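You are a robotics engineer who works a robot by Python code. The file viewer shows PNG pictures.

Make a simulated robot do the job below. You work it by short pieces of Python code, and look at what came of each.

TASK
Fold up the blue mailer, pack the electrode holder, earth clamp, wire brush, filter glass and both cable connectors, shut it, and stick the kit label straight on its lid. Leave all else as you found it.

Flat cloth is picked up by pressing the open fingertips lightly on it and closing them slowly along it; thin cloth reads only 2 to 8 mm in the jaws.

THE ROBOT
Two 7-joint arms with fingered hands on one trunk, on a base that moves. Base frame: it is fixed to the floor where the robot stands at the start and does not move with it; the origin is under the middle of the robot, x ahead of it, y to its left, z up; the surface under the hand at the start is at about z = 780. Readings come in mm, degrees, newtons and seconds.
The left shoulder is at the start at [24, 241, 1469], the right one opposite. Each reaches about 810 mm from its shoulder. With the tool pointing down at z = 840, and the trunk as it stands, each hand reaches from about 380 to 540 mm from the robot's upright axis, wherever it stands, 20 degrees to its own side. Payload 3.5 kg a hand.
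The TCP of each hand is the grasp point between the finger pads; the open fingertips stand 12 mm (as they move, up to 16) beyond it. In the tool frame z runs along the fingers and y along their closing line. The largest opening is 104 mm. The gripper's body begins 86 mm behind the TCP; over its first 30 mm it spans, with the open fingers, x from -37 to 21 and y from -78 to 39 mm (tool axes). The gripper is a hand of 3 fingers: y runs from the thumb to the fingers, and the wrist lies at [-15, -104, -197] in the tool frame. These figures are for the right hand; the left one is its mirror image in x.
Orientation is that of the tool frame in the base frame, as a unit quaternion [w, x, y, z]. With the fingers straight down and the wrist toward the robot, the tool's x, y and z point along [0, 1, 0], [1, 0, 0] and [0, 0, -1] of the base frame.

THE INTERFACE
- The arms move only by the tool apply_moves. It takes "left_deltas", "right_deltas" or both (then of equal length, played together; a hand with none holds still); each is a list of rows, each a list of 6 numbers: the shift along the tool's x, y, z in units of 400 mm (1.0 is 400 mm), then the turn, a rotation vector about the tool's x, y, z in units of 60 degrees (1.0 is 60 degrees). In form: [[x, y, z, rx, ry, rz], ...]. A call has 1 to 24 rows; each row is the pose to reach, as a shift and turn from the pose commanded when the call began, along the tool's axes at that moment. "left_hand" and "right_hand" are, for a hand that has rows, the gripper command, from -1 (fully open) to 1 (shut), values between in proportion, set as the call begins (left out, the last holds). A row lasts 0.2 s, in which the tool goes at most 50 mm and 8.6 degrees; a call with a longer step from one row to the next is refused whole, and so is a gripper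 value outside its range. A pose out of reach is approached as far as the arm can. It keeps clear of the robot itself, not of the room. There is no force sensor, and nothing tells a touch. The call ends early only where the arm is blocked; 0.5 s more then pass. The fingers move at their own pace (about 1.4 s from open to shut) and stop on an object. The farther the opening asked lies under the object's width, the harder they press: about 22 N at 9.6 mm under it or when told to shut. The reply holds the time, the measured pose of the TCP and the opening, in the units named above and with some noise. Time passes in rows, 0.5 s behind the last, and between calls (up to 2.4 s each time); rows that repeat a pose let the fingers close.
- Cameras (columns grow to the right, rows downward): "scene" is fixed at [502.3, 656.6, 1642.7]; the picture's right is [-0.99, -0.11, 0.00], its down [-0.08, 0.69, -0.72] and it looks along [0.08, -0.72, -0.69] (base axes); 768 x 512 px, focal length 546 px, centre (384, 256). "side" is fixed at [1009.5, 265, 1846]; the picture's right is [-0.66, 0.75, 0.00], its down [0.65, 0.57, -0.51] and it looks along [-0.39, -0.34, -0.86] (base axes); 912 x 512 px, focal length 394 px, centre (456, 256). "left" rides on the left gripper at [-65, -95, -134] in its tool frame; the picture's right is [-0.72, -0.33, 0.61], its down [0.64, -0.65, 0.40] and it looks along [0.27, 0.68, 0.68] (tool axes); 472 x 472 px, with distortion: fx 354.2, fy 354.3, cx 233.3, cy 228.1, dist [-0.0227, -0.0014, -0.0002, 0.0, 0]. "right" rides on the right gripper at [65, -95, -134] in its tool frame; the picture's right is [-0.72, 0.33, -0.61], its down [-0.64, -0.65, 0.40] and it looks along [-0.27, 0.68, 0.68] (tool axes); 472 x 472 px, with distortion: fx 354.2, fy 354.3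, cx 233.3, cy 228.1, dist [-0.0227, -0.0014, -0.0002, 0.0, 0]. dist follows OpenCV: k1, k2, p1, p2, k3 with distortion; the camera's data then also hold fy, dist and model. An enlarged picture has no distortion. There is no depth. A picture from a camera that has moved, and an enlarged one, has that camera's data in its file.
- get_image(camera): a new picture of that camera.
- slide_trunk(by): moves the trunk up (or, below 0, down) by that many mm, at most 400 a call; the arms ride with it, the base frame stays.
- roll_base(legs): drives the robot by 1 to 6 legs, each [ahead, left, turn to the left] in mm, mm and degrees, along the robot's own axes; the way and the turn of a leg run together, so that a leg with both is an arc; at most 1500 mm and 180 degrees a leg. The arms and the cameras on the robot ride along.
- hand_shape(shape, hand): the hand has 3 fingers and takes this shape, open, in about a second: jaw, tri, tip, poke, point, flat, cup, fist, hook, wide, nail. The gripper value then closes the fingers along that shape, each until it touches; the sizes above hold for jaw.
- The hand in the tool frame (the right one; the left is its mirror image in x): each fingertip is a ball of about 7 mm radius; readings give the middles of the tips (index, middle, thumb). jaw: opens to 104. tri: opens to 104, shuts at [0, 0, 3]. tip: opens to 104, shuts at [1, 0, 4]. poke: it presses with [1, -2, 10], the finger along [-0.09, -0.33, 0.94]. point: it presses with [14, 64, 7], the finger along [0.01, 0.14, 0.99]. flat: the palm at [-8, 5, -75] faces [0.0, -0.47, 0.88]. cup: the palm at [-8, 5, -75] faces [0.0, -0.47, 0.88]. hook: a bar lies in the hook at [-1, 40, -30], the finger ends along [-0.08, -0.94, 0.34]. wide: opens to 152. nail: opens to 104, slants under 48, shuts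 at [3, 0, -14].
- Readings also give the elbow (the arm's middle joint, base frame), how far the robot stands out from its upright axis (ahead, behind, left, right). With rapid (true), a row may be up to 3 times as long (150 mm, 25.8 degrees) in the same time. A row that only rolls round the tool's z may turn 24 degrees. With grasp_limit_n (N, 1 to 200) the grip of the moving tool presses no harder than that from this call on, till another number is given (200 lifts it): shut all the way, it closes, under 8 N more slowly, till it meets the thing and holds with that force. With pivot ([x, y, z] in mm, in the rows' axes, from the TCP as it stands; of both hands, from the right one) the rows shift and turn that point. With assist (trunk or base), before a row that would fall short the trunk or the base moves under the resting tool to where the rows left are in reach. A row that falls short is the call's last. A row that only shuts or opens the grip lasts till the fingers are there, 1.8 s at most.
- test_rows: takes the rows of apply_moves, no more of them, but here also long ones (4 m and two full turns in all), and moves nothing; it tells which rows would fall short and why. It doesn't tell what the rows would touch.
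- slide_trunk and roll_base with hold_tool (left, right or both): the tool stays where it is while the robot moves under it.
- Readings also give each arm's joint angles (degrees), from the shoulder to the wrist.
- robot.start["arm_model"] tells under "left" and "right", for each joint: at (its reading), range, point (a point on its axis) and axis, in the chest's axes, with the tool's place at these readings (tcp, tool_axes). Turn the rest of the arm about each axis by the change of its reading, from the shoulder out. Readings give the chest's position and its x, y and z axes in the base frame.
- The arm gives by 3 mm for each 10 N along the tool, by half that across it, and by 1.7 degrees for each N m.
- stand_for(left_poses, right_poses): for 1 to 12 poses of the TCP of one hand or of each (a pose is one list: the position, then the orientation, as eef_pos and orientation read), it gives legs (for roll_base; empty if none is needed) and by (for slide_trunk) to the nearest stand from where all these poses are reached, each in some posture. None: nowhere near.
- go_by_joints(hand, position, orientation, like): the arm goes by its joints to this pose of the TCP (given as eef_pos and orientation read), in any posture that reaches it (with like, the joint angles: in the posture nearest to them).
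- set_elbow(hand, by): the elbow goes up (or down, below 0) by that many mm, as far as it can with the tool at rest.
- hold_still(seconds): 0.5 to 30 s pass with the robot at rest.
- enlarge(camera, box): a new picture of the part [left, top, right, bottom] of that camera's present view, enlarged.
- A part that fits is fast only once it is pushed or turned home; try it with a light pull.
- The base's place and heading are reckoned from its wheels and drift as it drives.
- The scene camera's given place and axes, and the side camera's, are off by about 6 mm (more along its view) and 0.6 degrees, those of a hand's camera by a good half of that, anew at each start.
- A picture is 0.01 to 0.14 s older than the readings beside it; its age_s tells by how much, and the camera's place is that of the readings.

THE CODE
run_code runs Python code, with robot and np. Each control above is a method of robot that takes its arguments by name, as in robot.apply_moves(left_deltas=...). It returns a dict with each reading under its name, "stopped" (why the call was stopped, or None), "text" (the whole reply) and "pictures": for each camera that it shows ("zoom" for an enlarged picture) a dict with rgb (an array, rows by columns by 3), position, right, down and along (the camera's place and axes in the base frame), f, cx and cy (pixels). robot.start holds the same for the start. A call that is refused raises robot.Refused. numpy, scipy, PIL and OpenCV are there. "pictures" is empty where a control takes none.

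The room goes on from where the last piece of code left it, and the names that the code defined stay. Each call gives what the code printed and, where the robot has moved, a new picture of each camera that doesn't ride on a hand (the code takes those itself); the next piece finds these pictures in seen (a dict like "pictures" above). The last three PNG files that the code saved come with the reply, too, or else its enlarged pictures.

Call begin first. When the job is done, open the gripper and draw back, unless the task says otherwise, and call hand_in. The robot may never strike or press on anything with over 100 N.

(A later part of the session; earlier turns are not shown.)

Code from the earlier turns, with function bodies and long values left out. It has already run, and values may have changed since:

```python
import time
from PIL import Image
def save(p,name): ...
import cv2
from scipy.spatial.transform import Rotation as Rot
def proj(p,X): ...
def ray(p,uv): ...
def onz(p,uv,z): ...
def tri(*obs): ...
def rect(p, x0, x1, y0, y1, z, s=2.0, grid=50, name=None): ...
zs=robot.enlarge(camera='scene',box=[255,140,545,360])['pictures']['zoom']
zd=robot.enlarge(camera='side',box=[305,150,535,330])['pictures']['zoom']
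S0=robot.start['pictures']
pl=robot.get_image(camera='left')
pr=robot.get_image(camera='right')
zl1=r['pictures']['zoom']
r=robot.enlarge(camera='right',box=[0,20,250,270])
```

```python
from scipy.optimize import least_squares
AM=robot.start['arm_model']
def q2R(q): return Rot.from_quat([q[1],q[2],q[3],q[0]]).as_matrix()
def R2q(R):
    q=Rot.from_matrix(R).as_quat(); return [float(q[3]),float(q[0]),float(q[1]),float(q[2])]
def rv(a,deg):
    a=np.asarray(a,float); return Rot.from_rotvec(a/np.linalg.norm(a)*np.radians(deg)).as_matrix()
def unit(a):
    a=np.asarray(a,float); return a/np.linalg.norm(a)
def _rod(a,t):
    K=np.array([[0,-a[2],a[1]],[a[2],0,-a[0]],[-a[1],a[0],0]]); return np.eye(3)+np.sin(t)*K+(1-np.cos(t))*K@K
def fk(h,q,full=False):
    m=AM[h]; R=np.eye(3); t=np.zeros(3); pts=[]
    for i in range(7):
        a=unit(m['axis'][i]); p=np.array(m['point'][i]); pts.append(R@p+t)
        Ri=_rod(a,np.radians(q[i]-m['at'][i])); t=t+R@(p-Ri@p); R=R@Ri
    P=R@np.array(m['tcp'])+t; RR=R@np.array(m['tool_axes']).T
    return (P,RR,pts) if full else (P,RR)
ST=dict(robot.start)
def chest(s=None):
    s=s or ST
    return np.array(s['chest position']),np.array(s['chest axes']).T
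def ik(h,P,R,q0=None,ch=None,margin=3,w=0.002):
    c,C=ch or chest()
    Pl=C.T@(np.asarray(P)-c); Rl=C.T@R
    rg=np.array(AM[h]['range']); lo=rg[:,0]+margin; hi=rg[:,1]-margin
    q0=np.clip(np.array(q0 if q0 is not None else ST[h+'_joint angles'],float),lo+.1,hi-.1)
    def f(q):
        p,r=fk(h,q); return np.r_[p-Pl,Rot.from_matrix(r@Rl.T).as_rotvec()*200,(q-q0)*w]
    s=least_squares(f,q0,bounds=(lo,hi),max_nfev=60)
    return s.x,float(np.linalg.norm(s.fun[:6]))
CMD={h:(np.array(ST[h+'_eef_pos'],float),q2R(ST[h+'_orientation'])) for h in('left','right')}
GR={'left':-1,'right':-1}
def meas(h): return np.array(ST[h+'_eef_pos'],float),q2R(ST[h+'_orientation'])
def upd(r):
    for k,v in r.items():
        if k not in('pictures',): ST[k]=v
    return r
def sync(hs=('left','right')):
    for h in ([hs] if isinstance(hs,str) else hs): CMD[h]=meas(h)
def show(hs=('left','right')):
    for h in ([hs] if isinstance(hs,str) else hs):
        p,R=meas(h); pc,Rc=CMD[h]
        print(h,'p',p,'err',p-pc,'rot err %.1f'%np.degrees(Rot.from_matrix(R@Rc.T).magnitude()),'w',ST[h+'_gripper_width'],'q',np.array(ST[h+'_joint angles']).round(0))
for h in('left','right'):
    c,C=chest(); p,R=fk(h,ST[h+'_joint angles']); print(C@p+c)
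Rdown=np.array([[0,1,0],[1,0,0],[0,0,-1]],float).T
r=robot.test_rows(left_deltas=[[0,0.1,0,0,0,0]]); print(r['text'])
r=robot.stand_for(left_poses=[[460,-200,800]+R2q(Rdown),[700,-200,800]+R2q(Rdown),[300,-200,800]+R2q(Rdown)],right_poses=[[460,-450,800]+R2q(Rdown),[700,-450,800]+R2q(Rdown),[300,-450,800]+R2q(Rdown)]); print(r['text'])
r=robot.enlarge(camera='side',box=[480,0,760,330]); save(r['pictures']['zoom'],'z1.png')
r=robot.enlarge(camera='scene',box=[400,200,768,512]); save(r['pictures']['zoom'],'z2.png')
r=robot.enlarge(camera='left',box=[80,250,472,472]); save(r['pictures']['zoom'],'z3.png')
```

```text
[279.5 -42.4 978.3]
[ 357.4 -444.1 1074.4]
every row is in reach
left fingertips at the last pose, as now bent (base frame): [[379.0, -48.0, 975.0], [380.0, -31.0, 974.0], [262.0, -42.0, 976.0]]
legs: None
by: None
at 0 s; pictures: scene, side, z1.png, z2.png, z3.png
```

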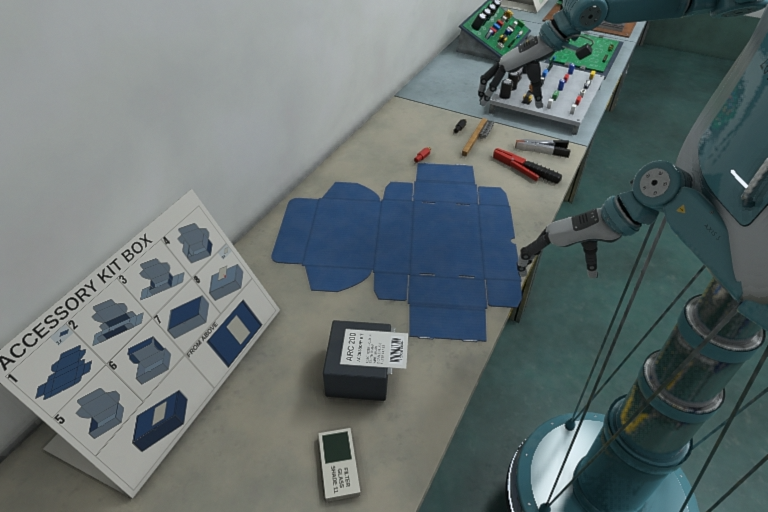

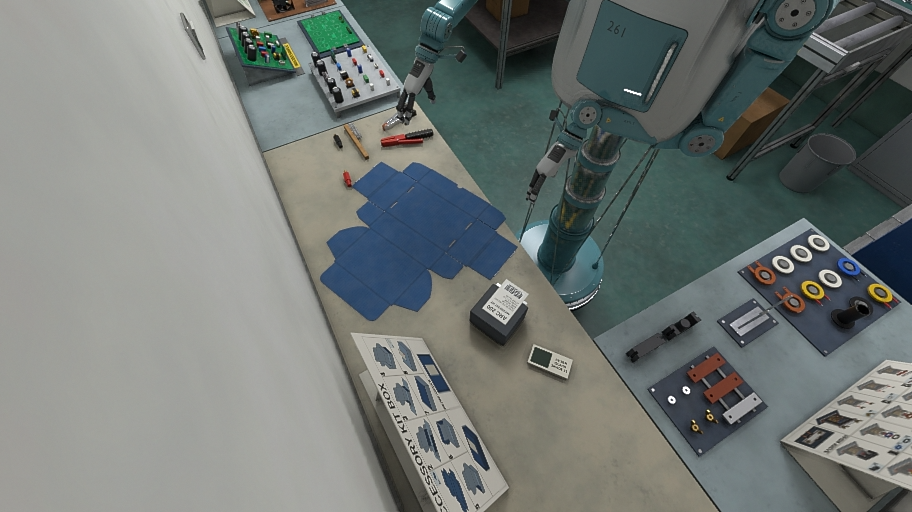

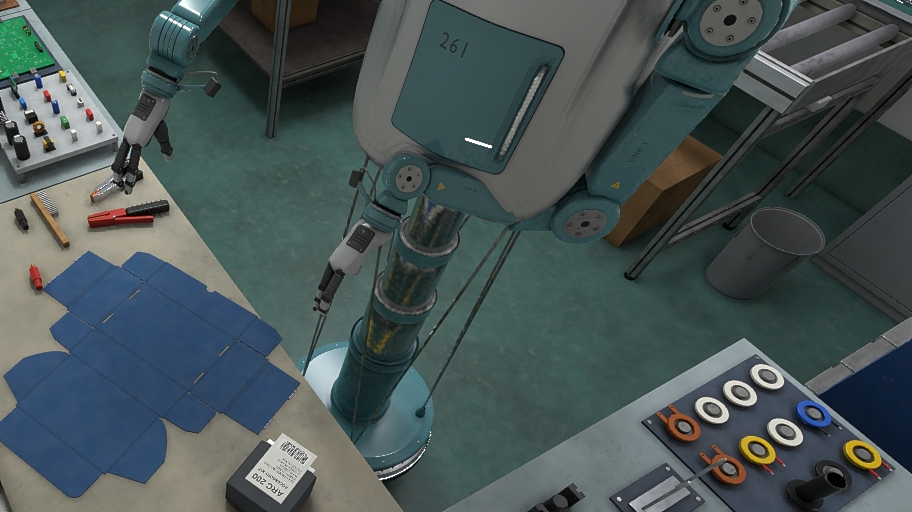

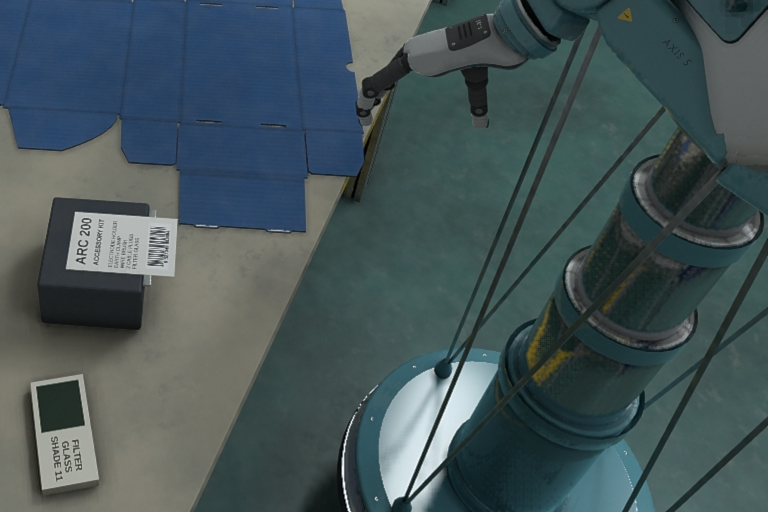

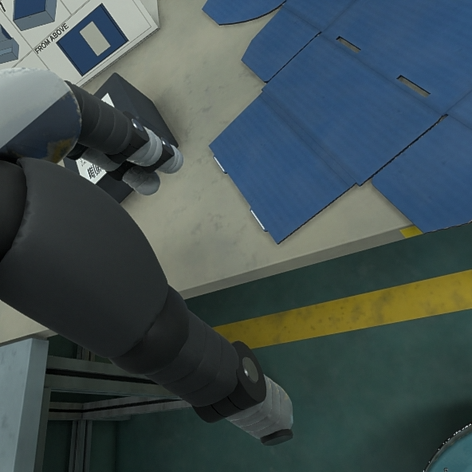

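```python
from scipy.spatial.transform import Slerp
HS=('left','right')
def interp(a,b,t):
    d=Rot.from_matrix(b[1]@a[1].T).as_rotvec()
    return (a[0]+(b[0]-a[0])*t, Rot.from_rotvec(d*t).as_matrix()@a[1])
def pdist(a,b): return np.linalg.norm(a[0]-b[0]),np.degrees(Rot.from_matrix(b[1]@a[1].T).magnitude())
def mkrow(c,p):
    return list(map(float,np.r_[c[1].T@(p[0]-c[0])/400,Rot.from_matrix(c[1].T@p[1]).as_rotvec()/np.radians(60)]))
def _norm(w):
    if w is None: return None
    if isinstance(w,tuple): w=[w]
    return [(np.array(p,float),np.array(R,float)) for p,R in w]
def densify(W,mm,deg):
    hs=list(W); n=max(len(W[h]) for h in hs); cur={h:CMD[h] for h in hs}; out={h:[] for h in hs}
    for i in range(n):
        nx={h:W[h][min(i,len(W[h])-1)] for h in hs}
        k=1
        for h in hs:
            d,a=pdist(cur[h],nx[h]); k=max(k,int(np.ceil(d/mm-1e-6)),int(np.ceil(a/deg-1e-6)))
        for j in range(1,k+1):
            for h in hs: out[h].append(interp(cur[h],nx[h],j/k))
        cur=nx
    return out
LAST={}
def go(left=None,right=None,mm=30,deg=7,lg=None,rg=None,hold=0,quiet=False,**kw):
    W={h:_norm(w) for h,w in(('left',left),('right',right)) if w is not None}
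    if lg is not None and 'left' not in W: W['left']=[CMD['left']]
    if rg is not None and 'right' not in W: W['right']=[CMD['right']]
    D=densify(W,mm,deg)
    for h in D: D[h]+= [D[h][-1]]*hold
    n=len(next(iter(D.values()))); ok=True
    for s in range(0,n,24):
        a=dict(kw)
        for h in D: a[h+'_deltas']=[mkrow(CMD[h],p) for p in D[h][s:s+24]]
        if s==0:
            if lg is not None: a['left_hand']=float(lg); GR['left']=lg
            if rg is not None: a['right_hand']=float(rg); GR['right']=rg
        r=upd(robot.apply_moves(**a)); LAST['r']=r
        for h in D: CMD[h]=D[h][s:s+24][-1]
        if r['stopped']:
            print('STOPPED:',r['stopped']); print(r['text'][:600]); sync(tuple(D)); ok=False; break
    if not quiet: show(tuple(D))
    return ok
def test(left=None,right=None,mm=150,deg=25):
    W={h:_norm(w) for h,w in(('left',left),('right',right)) if w is not None}
    D=densify(W,mm,deg)
    r=robot.test_rows(**{h+'_deltas':[mkrow(CMD[h],p) for p in D[h][:24]] for h in D}); print(r['text']); return r
def gv(w): return 1-2*w/104.
def cam(c,box=None,name=None):
    p=robot.enlarge(camera=c,box=[int(b) for b in box])['pictures']['zoom'] if box is not None else robot.get_image(camera=c)['pictures'][c]
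    if name: save(p,name)
    return p
def hcat(ps,name):
    ims=[np.asarray(p['rgb'] if isinstance(p,dict) else p) for p in ps]; H=max(i.shape[0] for i in ims)
    Image.fromarray(np.hstack([np.pad(i,((0,H-i.shape[0]),(0,0),(0,0))) for i in ims]).astype(np.uint8)).save(name)
Z=np.array([0,0,1.])
test(left=([380,170,1050],Rdown),right=([380,-170,1050],Rdown))
go(left=([380,170,1050],Rdown),right=([380,-170,1050],Rdown))
print(LAST['r']['text']); print(LAST['r']['pictures'].keys())
```

```text
every row is in reach
left fingertips at the last pose, as now bent (base frame): [[437.0, 164.0, 1047.0], [438.0, 181.0, 1046.0], [320.0, 170.0, 1048.0]]
right fingertips at the last pose, as now bent (base frame): [[438.0, -164.0, 1048.0], [439.0, -181.0, 1046.0], [321.0, -170.0, 1049.0]]
left p [ 379.7  170.  1049.9] err [-0.3  0.  -0.1] rot err 0.1 w 103.7 q [  7.  30. -37. 120.   2. -78.  46.]
right p [ 380.6 -171.4 1052.4] err [ 0.6 -1.4  2.4] rot err 0.2 w 103.6 q [  1.  21. -28. 120.  -1. -79.  34.]
time: 2.5
left_eef_pos: [379.7, 170.0, 1049.9]
left_orientation: [-0.001, 0.707, 0.707, 0.0]
left_gripper_width: 103.7
left_shape: jaw
left_fingertips: [[-5.9, 57.5, 2.7], [10.8, 59.8, 3.8], [0.1, -59.0, 1.9]]
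left_joint angles: [6.6, 30.0, -37.3, 120.0, 1.8, -78.0, 46.1]
left_elbow: [74.7, 373.6, 1202.2]
right_eef_pos: [380.6, -171.4, 1052.4]
right_orientation: [0.001, 0.707, 0.707, -0.001]
right_gripper_width: 103.6
right_shape: jaw
right_fingertips: [[6.5, 57.1, 2.7], [-10.6, 59.9, 3.2], [-0.4, -58.6, 2.6]]
right_joint angles: [0.7, 21.0, -27.5, 120.2, -1.4, -78.6, 34.3]
right_elbow: [48.1, -334.8, 1185.1]
left joints allow a turn about the tool's z of: [240.0, -70.0]
right joints allow a turn about the tool's z of: [50.0, -240.0]
trunk travel left (down, up): [-563.0, 191.0]
robot x, y, heading: [-0.2, -0.0, -0.0]
stands out: [456.0, 240.0, 450.0, 405.0]
chest position: [2.2, -0.8, 1469.8]
chest axes: [[1.0, 0.0, -0.0098], [0.0, 1.0, -0.0001], [0.0098, 0.0001, 1.0]]
dict_keys([])
at 2 s; pictures: scene, side
```

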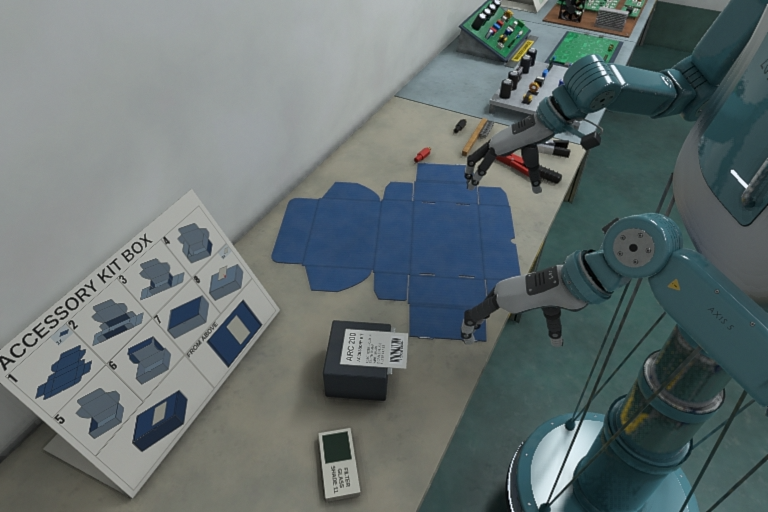

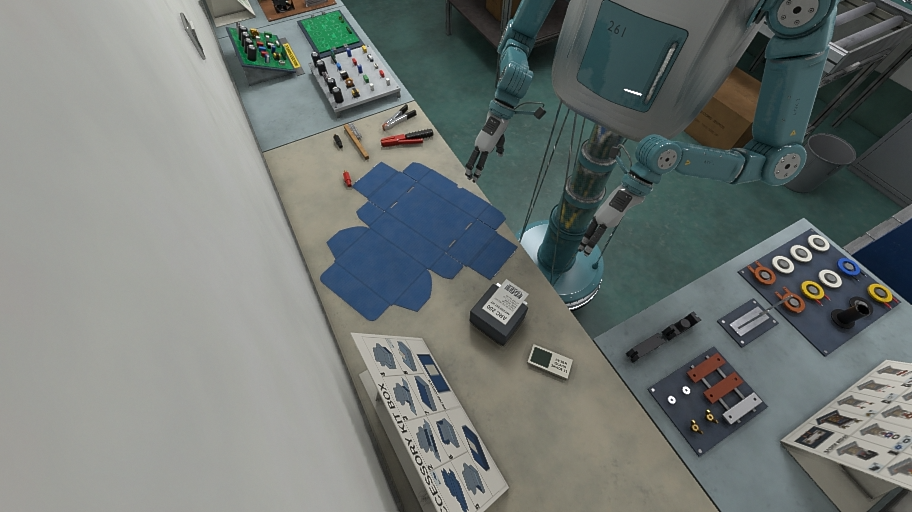

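```python
r=upd(robot.roll_base(legs=[[-15,-335,0]])); print(r['text'])
sync()
r=upd(robot.slide_trunk(by=-100)); print(r['text'])
sync()
```

```text
time: 5.2
left_eef_pos: [364.6, -168.8, 1049.6]
left_orientation: [-0.001, 0.709, 0.706, 0.0]
left_gripper_width: 103.7
left_shape: jaw
left_fingertips: [[-5.9, 57.5, 2.7], [10.8, 59.8, 3.8], [0.1, -59.0, 1.9]]
left_joint angles: [6.7, 29.9, -37.4, 120.0, 1.6, -78.1, 46.1]
left_elbow: [63.4, 38.0, 1204.9]
right_eef_pos: [365.0, -508.9, 1052.2]
right_orientation: [0.001, 0.709, 0.706, 0.0]
right_gripper_width: 103.6
right_shape: jaw
right_fingertips: [[6.5, 57.1, 2.7], [-10.6, 59.9, 3.2], [-0.4, -58.6, 2.6]]
right_joint angles: [0.6, 21.1, -27.5, 120.2, -1.3, -78.5, 34.3]
right_elbow: [31.4, -674.8, 1186.9]
trunk travel left (down, up): [-564.0, 190.0]
robot x, y, heading: [-16.3, -334.2, -0.2]
stands out: [456.0, 240.0, 450.0, 405.0]
chest position: [-11.5, -335.8, 1469.0]
chest axes: [[0.9999, -0.0052, -0.0098], [0.0052, 1.0, -0.0004], [0.0098, 0.0004, 1.0]]
time: 7.0
left_eef_pos: [364.4, -168.0, 950.0]
left_orientation: [-0.001, 0.709, 0.706, 0.0]
left_gripper_width: 103.7
left_shape: jaw
left_fingertips: [[-5.9, 57.5, 2.7], [10.8, 59.8, 3.8], [0.1, -59.0, 1.9]]
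left_joint angles: [-0.9, 19.0, -25.5, 121.7, -3.0, -78.3, 31.9]
left_elbow: [31.7, -9.2, 1075.6]
right_eef_pos: [364.4, -509.3, 952.5]
right_orientation: [0.001, 0.709, 0.706, 0.001]
right_gripper_width: 103.6
right_shape: jaw
right_fingertips: [[6.5, 57.1, 2.7], [-10.6, 59.9, 3.2], [-0.4, -58.6, 2.6]]
right_joint angles: [-3.4, 12.9, -20.3, 121.9, -4.7, -78.2, 24.3]
right_elbow: [14.6, -637.3, 1072.3]
trunk travel left (down, up): [-464.0, 290.0]
robot x, y, heading: [-16.3, -334.4, -0.2]
stands out: [456.0, 240.0, 395.0, 361.0]
chest position: [-3.6, -335.8, 1369.2]
chest axes: [[0.9994, -0.0052, -0.0337], [0.0052, 1.0, 0.0], [0.0337, -0.0002, 0.9994]]
at 7 s; pictures: scene, side
```

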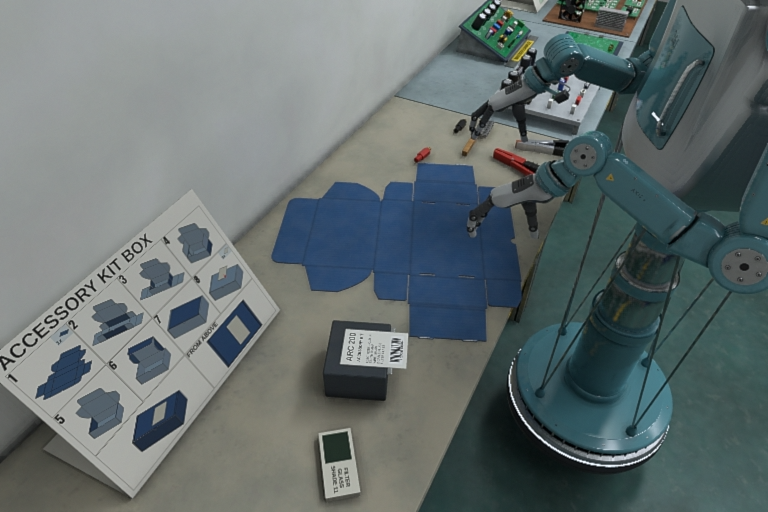

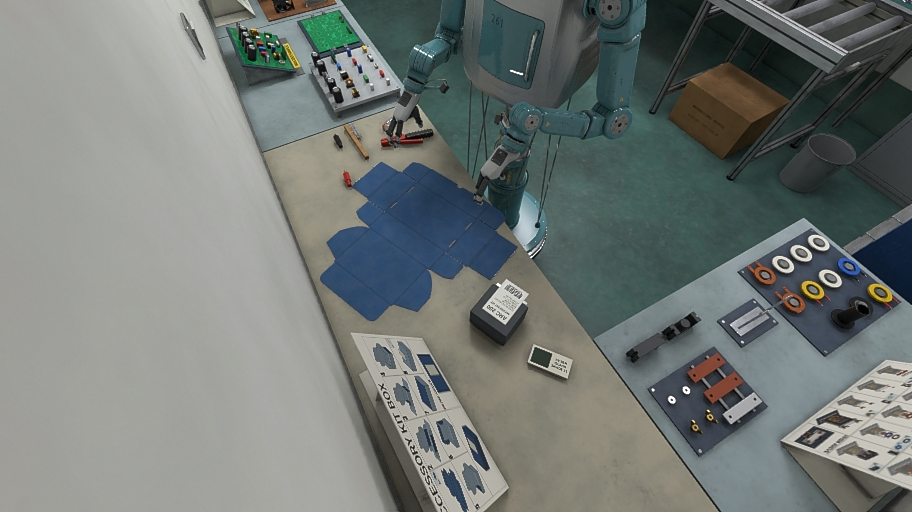

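```python
Rr=rv([1,0,0],34)@Rdown
Pn=np.array([460,-400,1020.])
test(right=(Pn,Rr))
go(right=(Pn,Rr))
SC=S0['scene']; SD=S0['side']
def zoomat(c,X,half,name=None,asp=1.5):
    p={'scene':SC,'side':SD}[c]; u,v=proj(p,X); 
    return cam(c,[u-half*asp,v-half,u+half*asp,v+half],name)
def tips(h):
    p,R=meas(h); return np.array([p+R@np.array(t) for t in ST[h+'_fingertips']])
r=upd(robot.hand_shape(shape='nail',hand='right')); print(ST['right_fingertips'],ST['right_gripper_width'])
ps=[]
for w in (104,70,48,36,24,12,0):
    go(rg=gv(w),hold=5,quiet=True); print(w,ST['right_gripper_width'],ST['right_fingertips'])
    ps.append(zoomat('scene',Pn+Rr@[0,0,-30],43))
show()
def grid(ps,n,name,sc=1):
    ims=[np.asarray(p['rgb'] if isinstance(p,dict) else p) for p in ps]
    while len(ims)%n: ims.append(np.zeros_like(ims[0]))
    G=np.vstack([np.hstack(ims[i:i+n]) for i in range(0,len(ims),n)]).astype(np.uint8)
    if sc!=1: G=cv2.resize(G,None,fx=sc,fy=sc,interpolation=cv2.INTER_AREA)
    Image.fromarray(G).save(name)
grid(ps[:4],2,'z1.png'); grid(ps[4:],2,'z2.png'); NAILPS=ps
```

```text
every row is in reach
right fingertips at the last pose, as now bent (base frame): [[517.0, -393.0, 1019.0], [518.0, -406.0, 1009.0], [400.0, -398.0, 1017.0]]
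right p [ 459.8 -399.8 1018.2] err [-0.2  0.2 -1.8] rot err 0.2 w 103.6 q [ 16.  13. -22. 106.  27. -66.  38.]
[[-0.4, 58.1, 1.4], [-9.1, -3.4, -42.3], [-0.4, -58.6, 2.6]] 97.7
104 97.7 [[-0.4, 58.1, 1.4], [-8.7, -3.3, -46.4], [-0.5, -59.8, 1.6]]
70 70.7 [[0.1, 42.5, 2.9], [-8.7, -3.3, -46.4], [-1.1, -43.4, 1.7]]
48 48.3 [[1.4, 31.6, -13.8], [-8.7, -3.3, -46.4], [1.1, -32.3, -13.4]]
36 36.8 [[2.0, 25.0, -13.4], [-8.7, -3.3, -46.4], [0.6, -25.4, -15.5]]
24 24.1 [[2.5, 19.5, -14.2], [-8.7, -3.3, -46.4], [1.7, -19.6, -15.2]]
12 11.6 [[2.5, 12.8, -14.0], [-8.7, -3.3, -46.4], [1.7, -14.0, -14.2]]
0 0.1 [[3.5, 2.9, -13.7], [-8.2, -3.8, -55.8], [0.7, -5.9, -14.6]]
left p [ 364.4 -168.5  947.8] err [ 0.  -0.5 -2.2] rot err 0.0 w 103.7 q [ -1.  19. -26. 122.  -3. -78.  32.]
right p [ 460.1 -400.1 1019.6] err [ 0.1 -0.1 -0.4] rot err 0.2 w 0.1 q [ 16.  13. -22. 106.  27. -66.  38.]
at 24 s; pictures: scene, side, z1.png, z2.png
```

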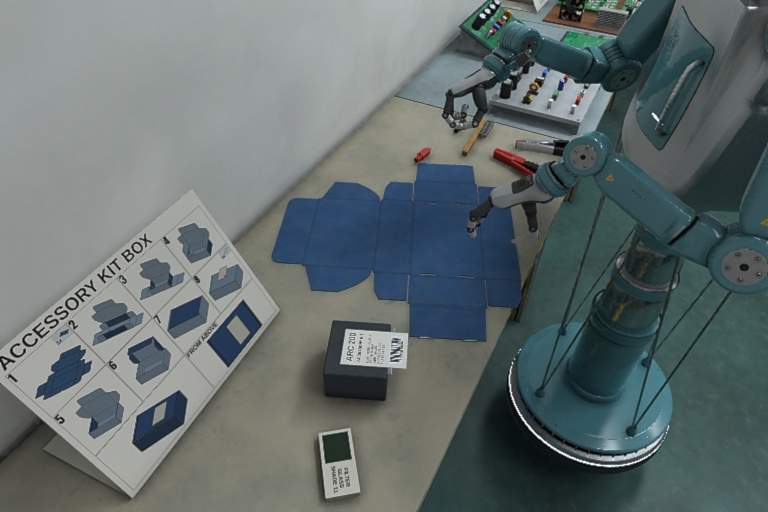

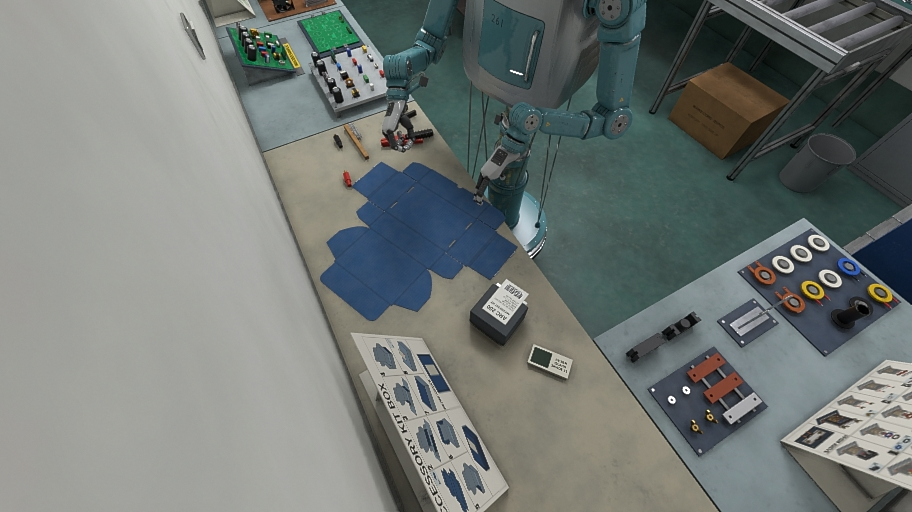

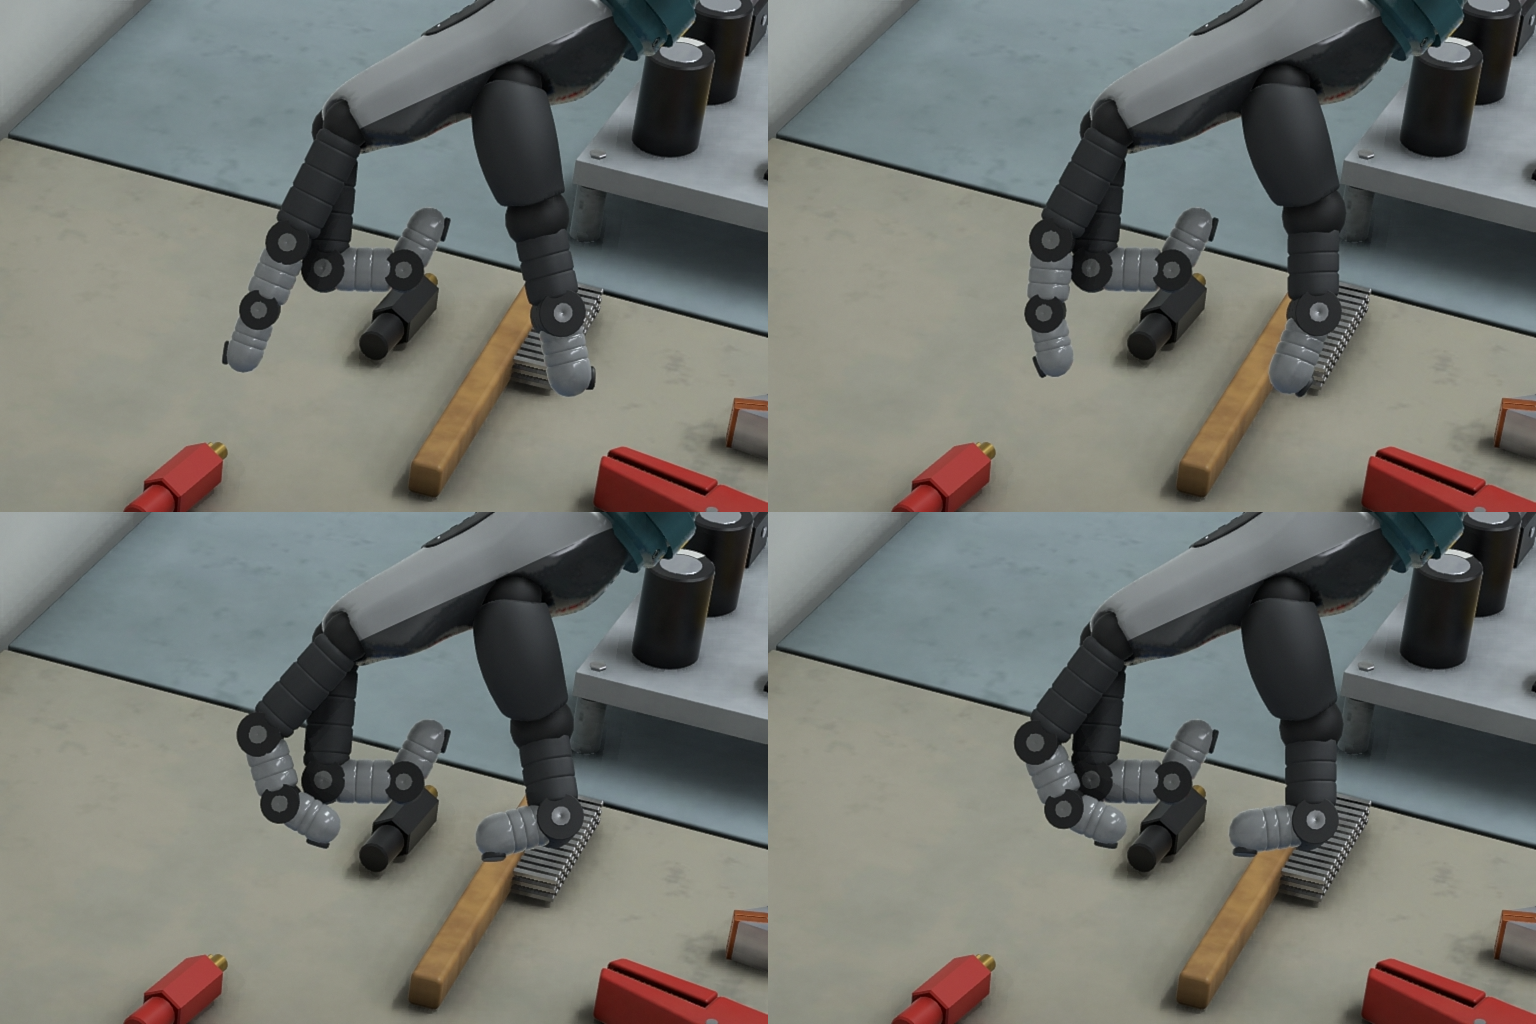

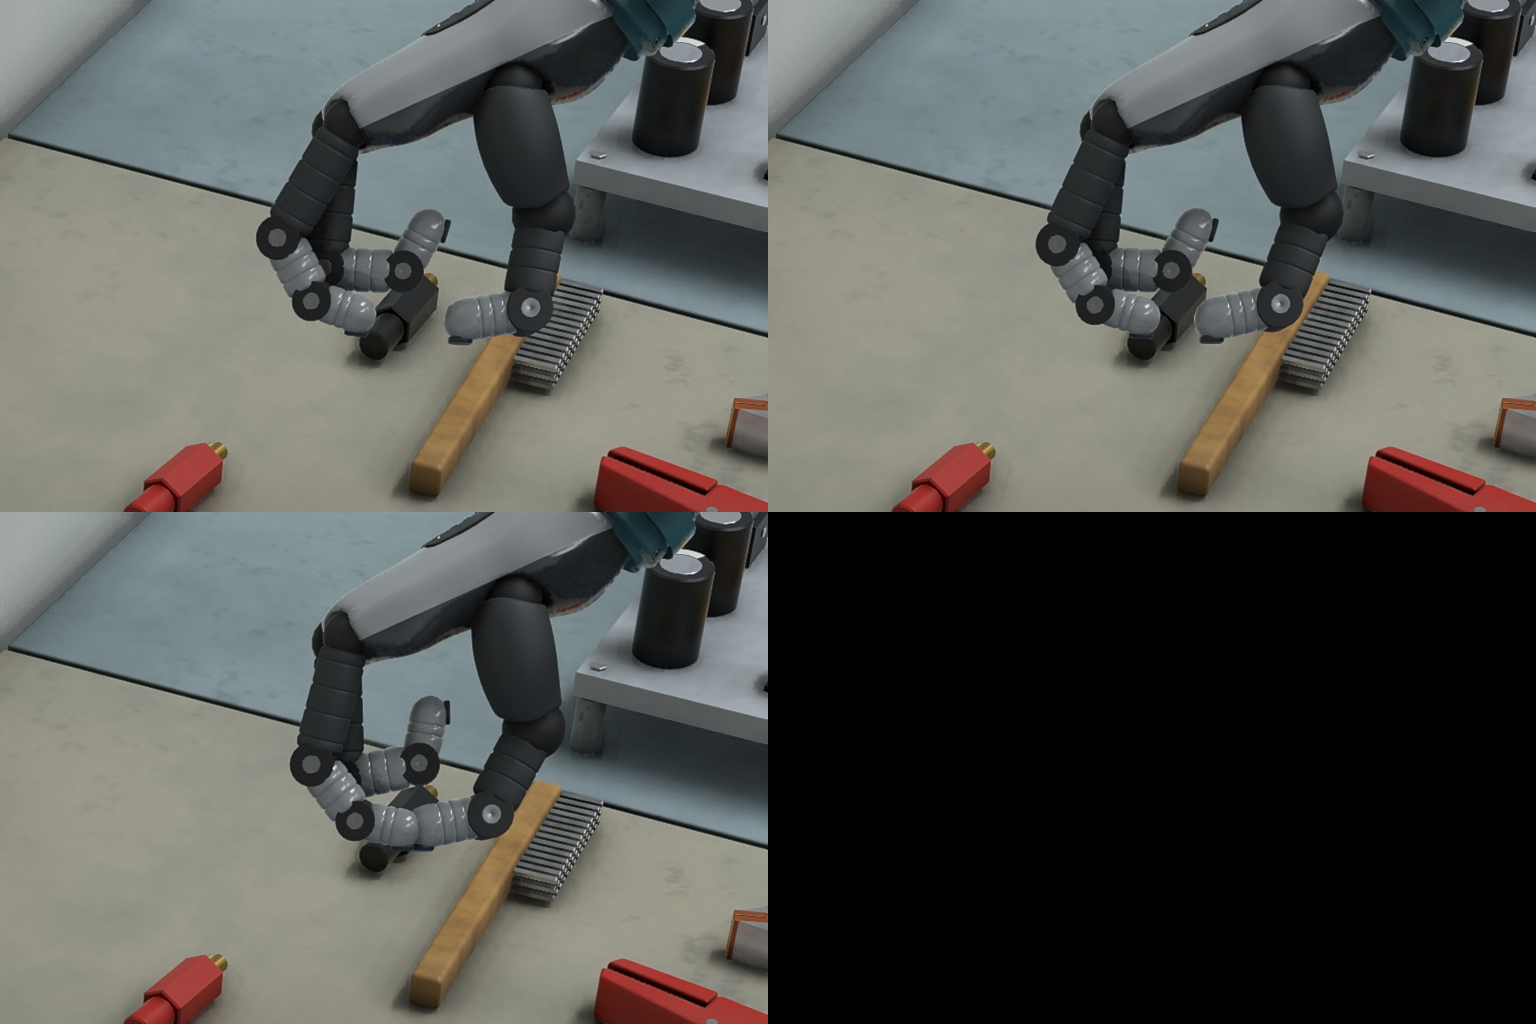

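```python
def settle(hs=HS,n=3):
    acc={h:[] for h in hs}
    for i in range(n):
        upd(robot.hold_still(seconds=0.5))
        for h in hs: acc[h].append(meas(h))
    for h in hs:
        CMD[h]=(np.mean([a[0] for a in acc[h]],0),Rot.from_matrix([a[1] for a in acc[h]]).mean().as_matrix())
    return acc
upd(robot.hand_shape(shape='nail',hand='left')); go(lg=1,hold=6)
a=settle(n=4)
for h in HS: print(h,np.array([x[0] for x in a[h]]))
def yaw(d,R=None): return rv(Z,d)@(Rdown if R is None else R)
CAL=[]
def grab(h):
    p=cam(h); p=dict(p); p['tool']=meas(h); p['hand']=h; return p
seq=[((400,-130,930),0,(400,-530,930),0),((470,-170,900),-30,(470,-490,900),30),((420,-200,960),-60,(420,-470,960),60),((430,-170,880),25,(430,-500,880),-25),((520,-200,950),-10,(520,-460,950),10)]
for pl_,yl,pr_,yr in seq:
    ok=go(left=(pl_,yaw(yl)),right=(pr_,yaw(yr)),hold=2)
    if not ok: break
    CAL.append(grab('left'));CAL.append(grab('right'))
grid(CAL,4,'z1.png',0.8)
print(ST['text'])
```

```text
left p [ 364.4 -168.5  947.9] err [ 0.  -0.5 -2.1] rot err 0.0 w 0.0 q [ -1.  19. -26. 122.  -3. -78.  32.]
left [[ 364.4 -168.5  947.9]
 [ 364.4 -168.5  947.8]
 [ 364.4 -168.5  947.9]
 [ 364.4 -168.5  947.9]]
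right [[ 460.1 -400.1 1019.6]
 [ 460.1 -400.1 1019.6]
 [ 460.1 -400.1 1019.6]
 [ 460.1 -400.1 1019.6]]
left p [ 401.3 -130.6  932.4] err [ 1.3 -0.6  2.4] rot err 0.3 w 0.0 q [  3.  22. -21. 113.   4. -72.  29.]
right p [ 398.5 -530.9  930.7] err [-1.5 -0.9  0.7] rot err 0.2 w 0.1 q [  6.  25. -28. 113.   3. -72.  35.]
left p [ 470.2 -170.8  901.8] err [ 0.2 -0.8  1.8] rot err 0.3 w 0.0 q [ 21.  24. -32.  88.  32. -55.  -2.]
right p [ 469.7 -489.9  897.4] err [-0.3  0.1 -2.6] rot err 0.2 w 0.1 q [ 24.  25. -38.  87.  31. -53.   3.]
left p [ 420.5 -201.7  964.3] err [ 0.5 -1.7  4.3] rot err 0.2 w 0.0 q [ 26.  33. -38. 100.  55. -65. -25.]
right p [ 419.4 -470.3  958. ] err [-0.6 -0.3 -2. ] rot err 0.1 w 0.1 q [ 30.  35. -44.  99.  57. -61. -22.]
left p [ 430.1 -170.1  883.3] err [ 0.1 -0.1  3.3] rot err 0.3 w 0.0 q [ 12.  12. -33.  94. -17. -77.  61.]
right p [ 428.9 -499.9  881.1] err [-1.1  0.1  1.1] rot err 0.2 w 0.1 q [ 13.  12. -35.  93. -16. -77.  62.]
left p [ 518.7 -200.   951.7] err [-1.3  0.   1.7] rot err 0.3 w 0.0 q [ 31.  17. -36.  86.  15. -66.  25.]
right p [ 518.6 -457.3  947.4] err [-1.4  2.7 -2.6] rot err 0.4 w 0.1 q [ 32.  16. -40.  84.  14. -66.  28.]
time: 43.0
left_eef_pos: [518.7, -200.0, 951.7]
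left_orientation: [0.001, 0.768, 0.641, 0.0]
left_gripper_width: 0.0
left_shape: nail
left_fingertips: [[-4.2, 2.7, -13.4], [9.2, -1.7, -58.5], [-1.8, -7.4, -14.7]]
left_joint angles: [30.6, 16.9, -35.8, 86.1, 14.6, -66.4, 25.1]
left_elbow: [180.3, -27.4, 1121.1]
right_eef_pos: [518.6, -457.3, 947.4]
right_orientation: [0.002, 0.642, 0.766, -0.003]
right_gripper_width: 0.1
right_shape: nail
right_fingertips: [[3.5, 2.9, -13.7], [-8.5, -1.9, -59.5], [0.7, -5.9, -14.6]]
right_joint angles: [32.5, 15.8, -39.7, 84.4, 13.7, -66.4, 28.1]
right_elbow: [186.0, -645.2, 1126.9]
left joints allow a turn about the tool's z of: [90.0, -100.0]
right joints allow a turn about the tool's z of: [100.0, -90.0]
trunk travel left (down, up): [-464.0, 290.0]
robot x, y, heading: [-16.3, -334.4, -0.2]
stands out: [582.0, 240.0, 385.0, 379.0]
chest position: [-3.7, -336.8, 1370.1]
chest axes: [[0.9994, -0.0052, -0.0342], [0.0052, 1.0, 0.0], [0.0342, -0.0001, 0.9994]]
at 44 s; pictures: scene, side, z1.png
```

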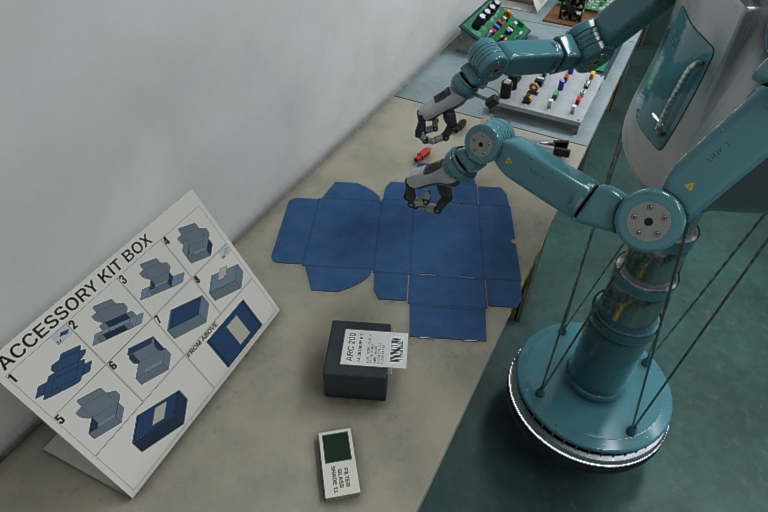

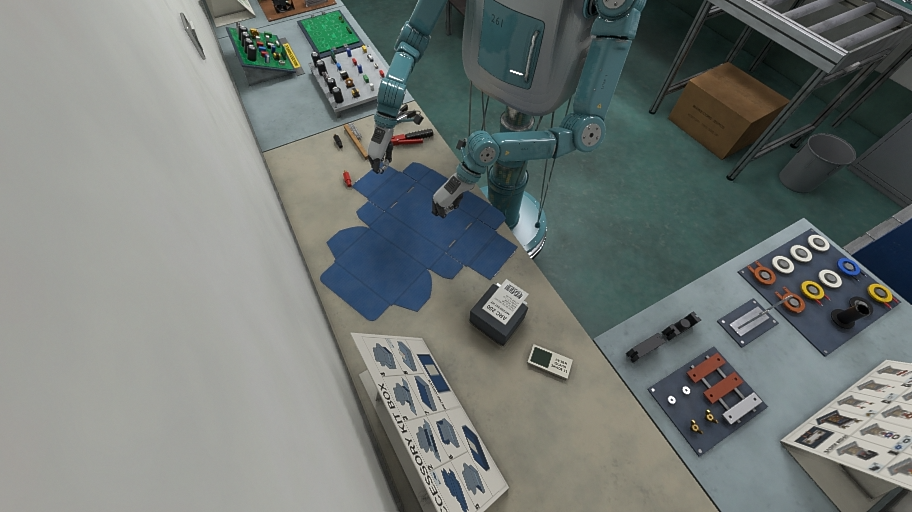

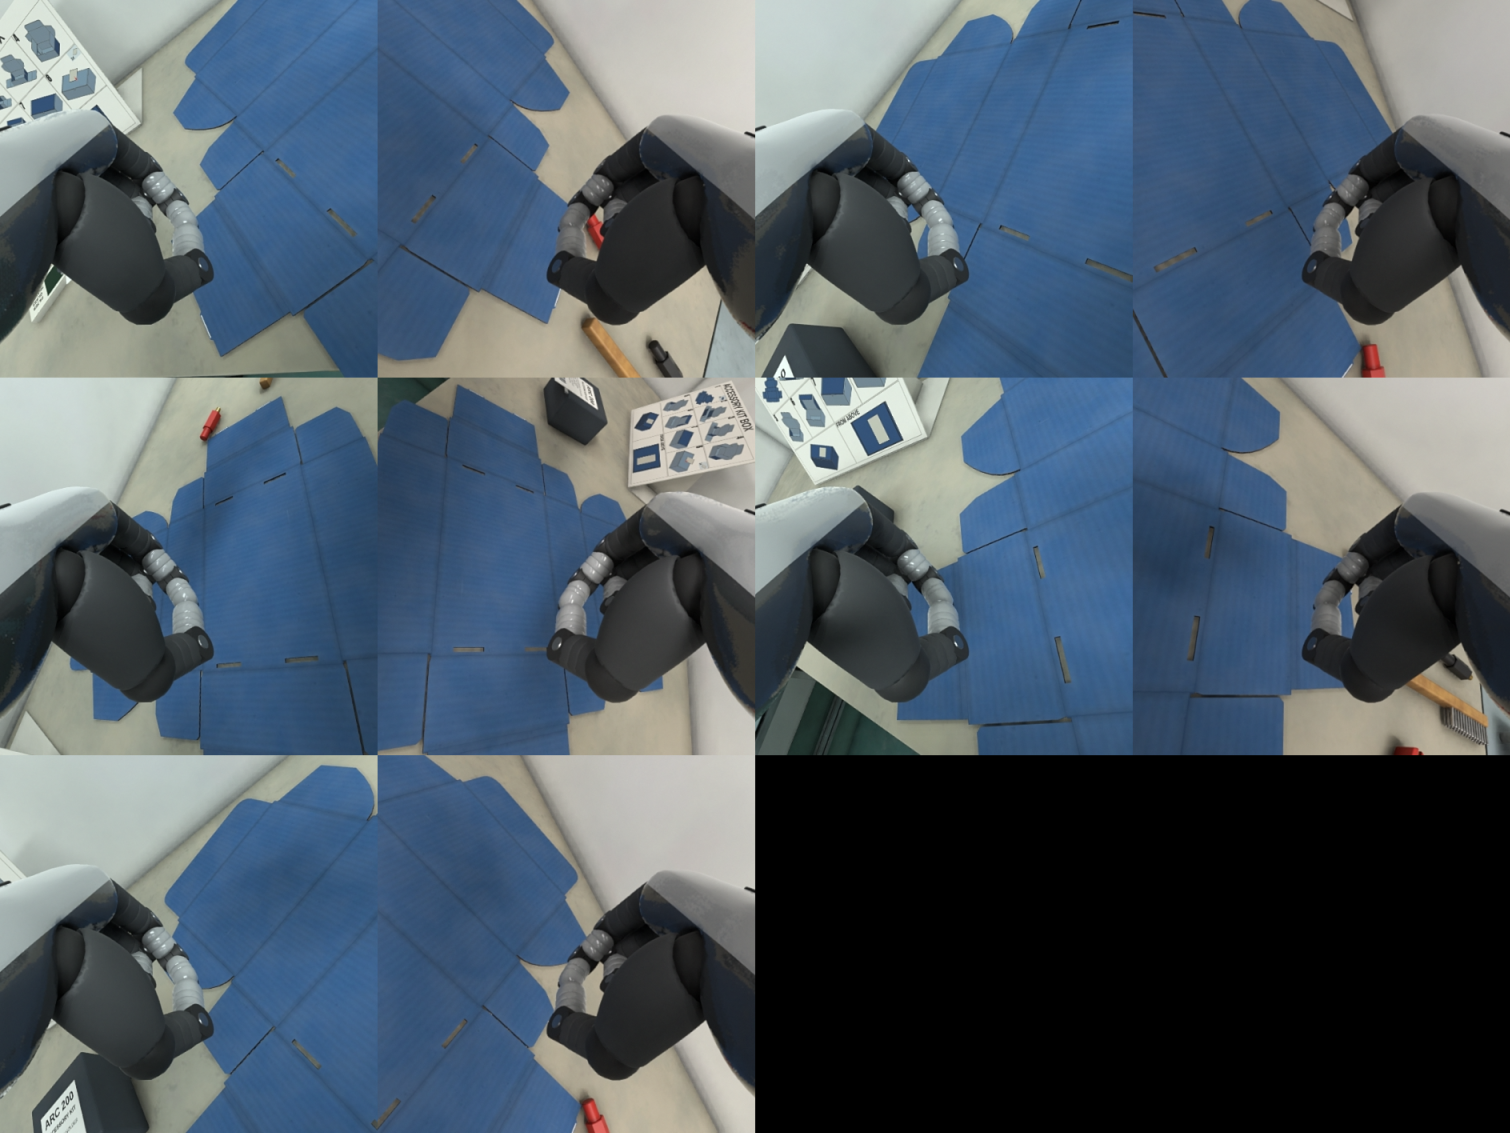

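```python
th0=np.radians(2.1); B0=np.array([461,-322.])
def uv2xy(u,v): return B0+np.array([np.cos(th0)*u-np.sin(th0)*v,np.sin(th0)*u+np.cos(th0)*v])
feat=[]
for s in(1,-1):
    for u,v in[(-83,132),(83,132),(-83,212),(83,212),(-76,303),(76,303),(-45,127),(45,127),(-148,209),(148,209),(164,126),(323,122),(290,196),(232,196),(393,112),(-160,132),(-45,305),(45,305)]:
        feat.append(uv2xy(u,s*v))
feat.append(uv2xy(-156,0)); feat=np.array(feat)
VIEWS=[dict(zs,cam='scene'),dict(zd,cam='side')]+[dict(p,cam=p['hand']) for p in CAL]
OFF={c:np.zeros(6) for c in('scene','side','left','right')}
def corr(p,c,off=None):
    o=OFF[c] if off is None else off
    A=np.array([p['right'],p['down'],p['along']],float).T
    U,_,Vt=np.linalg.svd(A);A=U@Vt
    A2=A@Rot.from_rotvec(np.radians(o[3:])).as_matrix()
    q=dict(p); q['position']=np.asarray(p['position'],float)+A@o[:3]; q['right'],q['down'],q['along']=A2.T
    return q
def chroma(p):
    im=np.asarray(p['rgb']).astype(np.float32); return (im[...,2]-im[...,0])/(im.sum(-1)+30)
def handmask(p):
    m=np.ones(p['rgb'].shape[:2],np.float32)
    if p['cam'] in HS:
        poly=np.array([[0,150],[130,130],[195,190],[255,260],[275,350],[210,412],[150,412],[60,370],[0,440]])
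        if p['cam']=='right': poly[:,0]=472-poly[:,0]
        cv2.fillPoly(m,[poly],0)
    return m
def patch(p,img,xy,z,half,s=3):
    a=np.arange(-half*s,half*s+1)/s
    X,Y=np.meshgrid(xy[0]+a,xy[1]+a,indexing='ij')
    uv=proj(p,np.stack([X,Y,np.full_like(X,z)],-1)).astype(np.float32)
    return cv2.remap(img,uv[...,0],uv[...,1],cv2.INTER_LINEAR,borderValue=0)
CH=[chroma(p) for p in VIEWS]; MK=[handmask(p) for p in VIEWS]
zt=782.
def match(search):
    obs=[]
    V=[corr(p,p['cam']) for p in VIEWS]
    for j,xy in enumerate(feat):
        half=24 if abs(j%18-6.5)<1 or j%18>=16 else 15
        ref=1
        T=patch(V[ref],CH[ref],xy,zt,half)
        obs.append((ref,j,proj(V[ref],np.r_[xy,zt])))
        for i in range(len(V)):
            if i==ref: continue
            if (np.r_[xy,zt]-V[i]['position'])@V[i]['along']<50: continue
            if patch(V[i],MK[i],xy,zt,half+3).min()<0.99: continue
            I=patch(V[i],CH[i],xy,zt,half+search)
            m=cv2.matchTemplate(I,T,cv2.TM_CCOEFF_NORMED); _,mx,_,loc=cv2.minMaxLoc(m)
            if mx<0.8: continue
            d=np.array([loc[1],loc[0]])/3-search
            if abs(d).max()>=search-0.4: continue
            obs.append((i,j,proj(V[i],np.r_[xy+d,zt])))
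    return obs
cams=['scene','side','left','right']
def ba(obs):
    global zt,feat
    def f(x):
        V=[corr(p,p['cam'],x[6*cams.index(p['cam']):][:6]) for p in VIEWS]
        F=x[25:].reshape(-1,2); r=[]
        for i,j,uv in obs: r.append(onz(V[i],uv,x[24])[:2]-F[j])
        pri=[x[6*k:6*k+6]/np.array(([8,8,8,.6,.6,.6] if k<2 else [3,3,3,.35,.35,.35]))*0.8 for k in range(4)]
        return np.r_[np.ravel(r),np.ravel(pri)]
    x0=np.r_[np.ravel([OFF[c] for c in cams]),zt,feat.ravel()]
    s=least_squares(f,x0,loss='soft_l1',max_nfev=12)
    for k,c in enumerate(cams): OFF[c]=s.x[6*k:6*k+6]
    zt=s.x[24]; feat=s.x[25:].reshape(-1,2)
    r=s.fun[:2*len(obs)].reshape(-1,2); I=np.array([o[0] for o in obs])
    print('n',len(obs),'rms',np.sqrt((r**2).mean()).round(2),'zt',round(zt,1))
    for i in range(len(VIEWS)): 
        if (I==i).any(): print(i,VIEWS[i]['cam'],(I==i).sum(),r[I==i].mean(0),r[I==i].std(0))
    with np.printoptions(precision=2): print(OFF)
t=time.time(); ba(match(16)); ba(match(6)); print(time.time()-t)
```

```text
n 148 rms 2.3 zt 782.0
0 scene 30 [1.4 0.4] [0.9 2.7]
1 side 37 [-0. -0.] [0. 0.]
2 left 8 [-3.2 -2.1] [1.3 0.4]
3 right 10 [-0.3 -2.1] [1.2 1.5]
4 left 6 [ 0.6 -0.6] [2.3 0.5]
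5 right 4 [-3.5 -2.2] [0.4 1.1]
6 left 13 [ 2.3 -1.1] [2.6 1.8]
7 right 12 [-2.8  0.5] [1.  2.3]
8 left 8 [-5.6 -3.5] [0.8 0.7]
9 right 7 [-0.1 -2.6] [1.3 0.7]
10 left 6 [-2.8 -1.7] [1.2 0.7]
11 right 7 [-0.4 -1.7] [1.3 1.7]
{'scene': array([-0.01, -0.01,  0.01, -0.  , -0.27, -0.55]), 'side': array([ 0., -0., -0.,  0., -0.,  0.]), 'left': array([-0.09,  0.05,  0.07, -0.72, -0.52,  0.06]), 'right': array([-0.07, -0.05,  0.03,  0.17, -0.49, -0.13])}
n 143 rms 1.08 zt 781.8
0 scene 30 [ 0.1 -0.1] [0.6 0.6]
1 side 37 [0.1 0. ] [0.6 0.6]
2 left 9 [-1.3 -1.4] [1.2 0.4]
3 right 10 [-0.1 -0.5] [0.2 0.4]
4 left 5 [1.  0.4] [0.7 0.2]
5 right 4 [-3.  -1.4] [1.1 1.1]
6 left 12 [ 1.9 -0.5] [1.4 0.6]
7 right 12 [-1.   0.6] [1.  0.7]
8 left 4 [-2.4 -1.7] [0.4 0.4]
9 right 7 [ 0.4 -0.9] [0.3 0.6]
10 left 6 [-0.2 -0.4] [1.3 0.4]
11 right 7 [ 0.4 -0.3] [0.5 0.3]
{'scene': array([ 0.75, -3.8 ,  3.39, -0.17, -0.22, -0.98]), 'side': array([ 0.88, -0.22, -1.33,  0.  , -0.04,  0.01]), 'left': array([-3.64, -1.12,  1.53, -0.8 , -0.1 ,  0.07]), 'right': array([-3.29, -2.69,  2.96, -0.08, -0.12, -0.08])}
5.32750940322876
at 44 s; pictures: none, as the robot has not moved
```

```python
def ba(obs):
    global zt,feat
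    def f(x):
        V=[corr(p,p['cam'],x[6*cams.index(p['cam']):][:6]) for p in VIEWS]
        F=x[25:].reshape(-1,2)+feat; r=[]
        for i,j,uv in obs: r.append(onz(V[i],uv,zt+x[24])[:2]-F[j])
        pri=[x[6*k:6*k+6]/np.array(([8,8,8,.6,.6,.6] if k<2 else [3,3,3,.35,.35,.35]))*0.6 for k in range(4)]
        return np.r_[np.ravel(r),np.ravel(pri),x[25:]*0.001]
    x0=np.r_[np.ravel([OFF[c] for c in cams]),0,feat.ravel()*0]
    s=least_squares(f,x0,method='lm')
    for k,c in enumerate(cams): OFF[c]=s.x[6*k:6*k+6]
    zt+=s.x[24]; feat=feat+s.x[25:].reshape(-1,2)
    r=s.fun[:2*len(obs)].reshape(-1,2); I=np.array([o[0] for o in obs])
    print('n',len(obs),'rms',np.sqrt((r**2).mean()).round(2),'zt',round(zt,1))
    for i in range(len(VIEWS)): 
        if (I==i).any(): print(i,VIEWS[i]['cam'],(I==i).sum(),r[I==i].mean(0),r[I==i].std(0))
    with np.printoptions(precision=2): print(OFF)
ba(match(6)); ba(match(4))
rect(corr(zd,'side'),270,890,-660,10,zt,s=2,name='z1.png')
```

```text
n 148 rms 0.71 zt 782.2
0 scene 30 [-0.  0.] [0.4 0.6]
1 side 37 [0. 0.] [0.5 0.5]
2 left 9 [-0.6 -1. ] [0.8 0.4]
3 right 10 [-0.2 -0.2] [0.4 0.3]
4 left 5 [0.6 0.8] [0.2 0.3]
5 right 4 [-2.1 -1.2] [1.  0.6]
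6 left 12 [ 0.3 -0.2] [0.5 0.4]
7 right 12 [0.7 0.7] [0.6 0.8]
8 left 8 [-0.7  0.1] [0.3 0.3]
9 right 8 [-0.3  0.5] [0.4 0.4]
10 left 6 [ 0.8 -0.3] [1.1 0.5]
11 right 7 [0.6 0.3] [0.7 0.5]
{'scene': array([-3.19, -9.01,  6.11, -0.27,  0.03, -0.87]), 'side': array([-1.44, -4.62,  1.21, -0.07, -0.04,  0.2 ]), 'left': array([-3.44, -2.85,  3.12, -0.57,  0.24,  0.08]), 'right': array([-1.56, -1.39,  1.36, -0.33, -0.14,  0.  ])}
n 145 rms 0.61 zt 782.4
0 scene 30 [-0.  0.] [0.3 0.5]
1 side 37 [0. 0.] [0.4 0.5]
2 left 9 [-0.6 -0.8] [0.9 0.5]
3 right 10 [-0.5 -0.2] [0.7 0.4]
4 left 5 [0.6 0.8] [0.3 0.2]
5 right 2 [-1.3 -0.9] [0.6 0.9]
6 left 12 [ 0.2 -0.2] [0.5 0.5]
7 right 12 [0.4 0.5] [0.5 0.8]
8 left 7 [-0.6  0. ] [0.5 0.3]
9 right 8 [-0.1  0.4] [0.3 0.3]
10 left 6 [ 0.9 -0.3] [0.9 0.6]
11 right 7 [0.3 0.1] [0.3 0.3]
{'scene': array([-2.65, -9.12,  7.26, -0.26,  0.01, -0.91]), 'side': array([-1.35, -4.53,  2.33, -0.05, -0.05,  0.17]), 'left': array([-3.16, -3.19,  2.8 , -0.62,  0.2 ,  0.04]), 'right': array([-0.82, -2.1 ,  1.75, -0.41, -0.26, -0.01])}
at 44 s; pictures: z1.png
```

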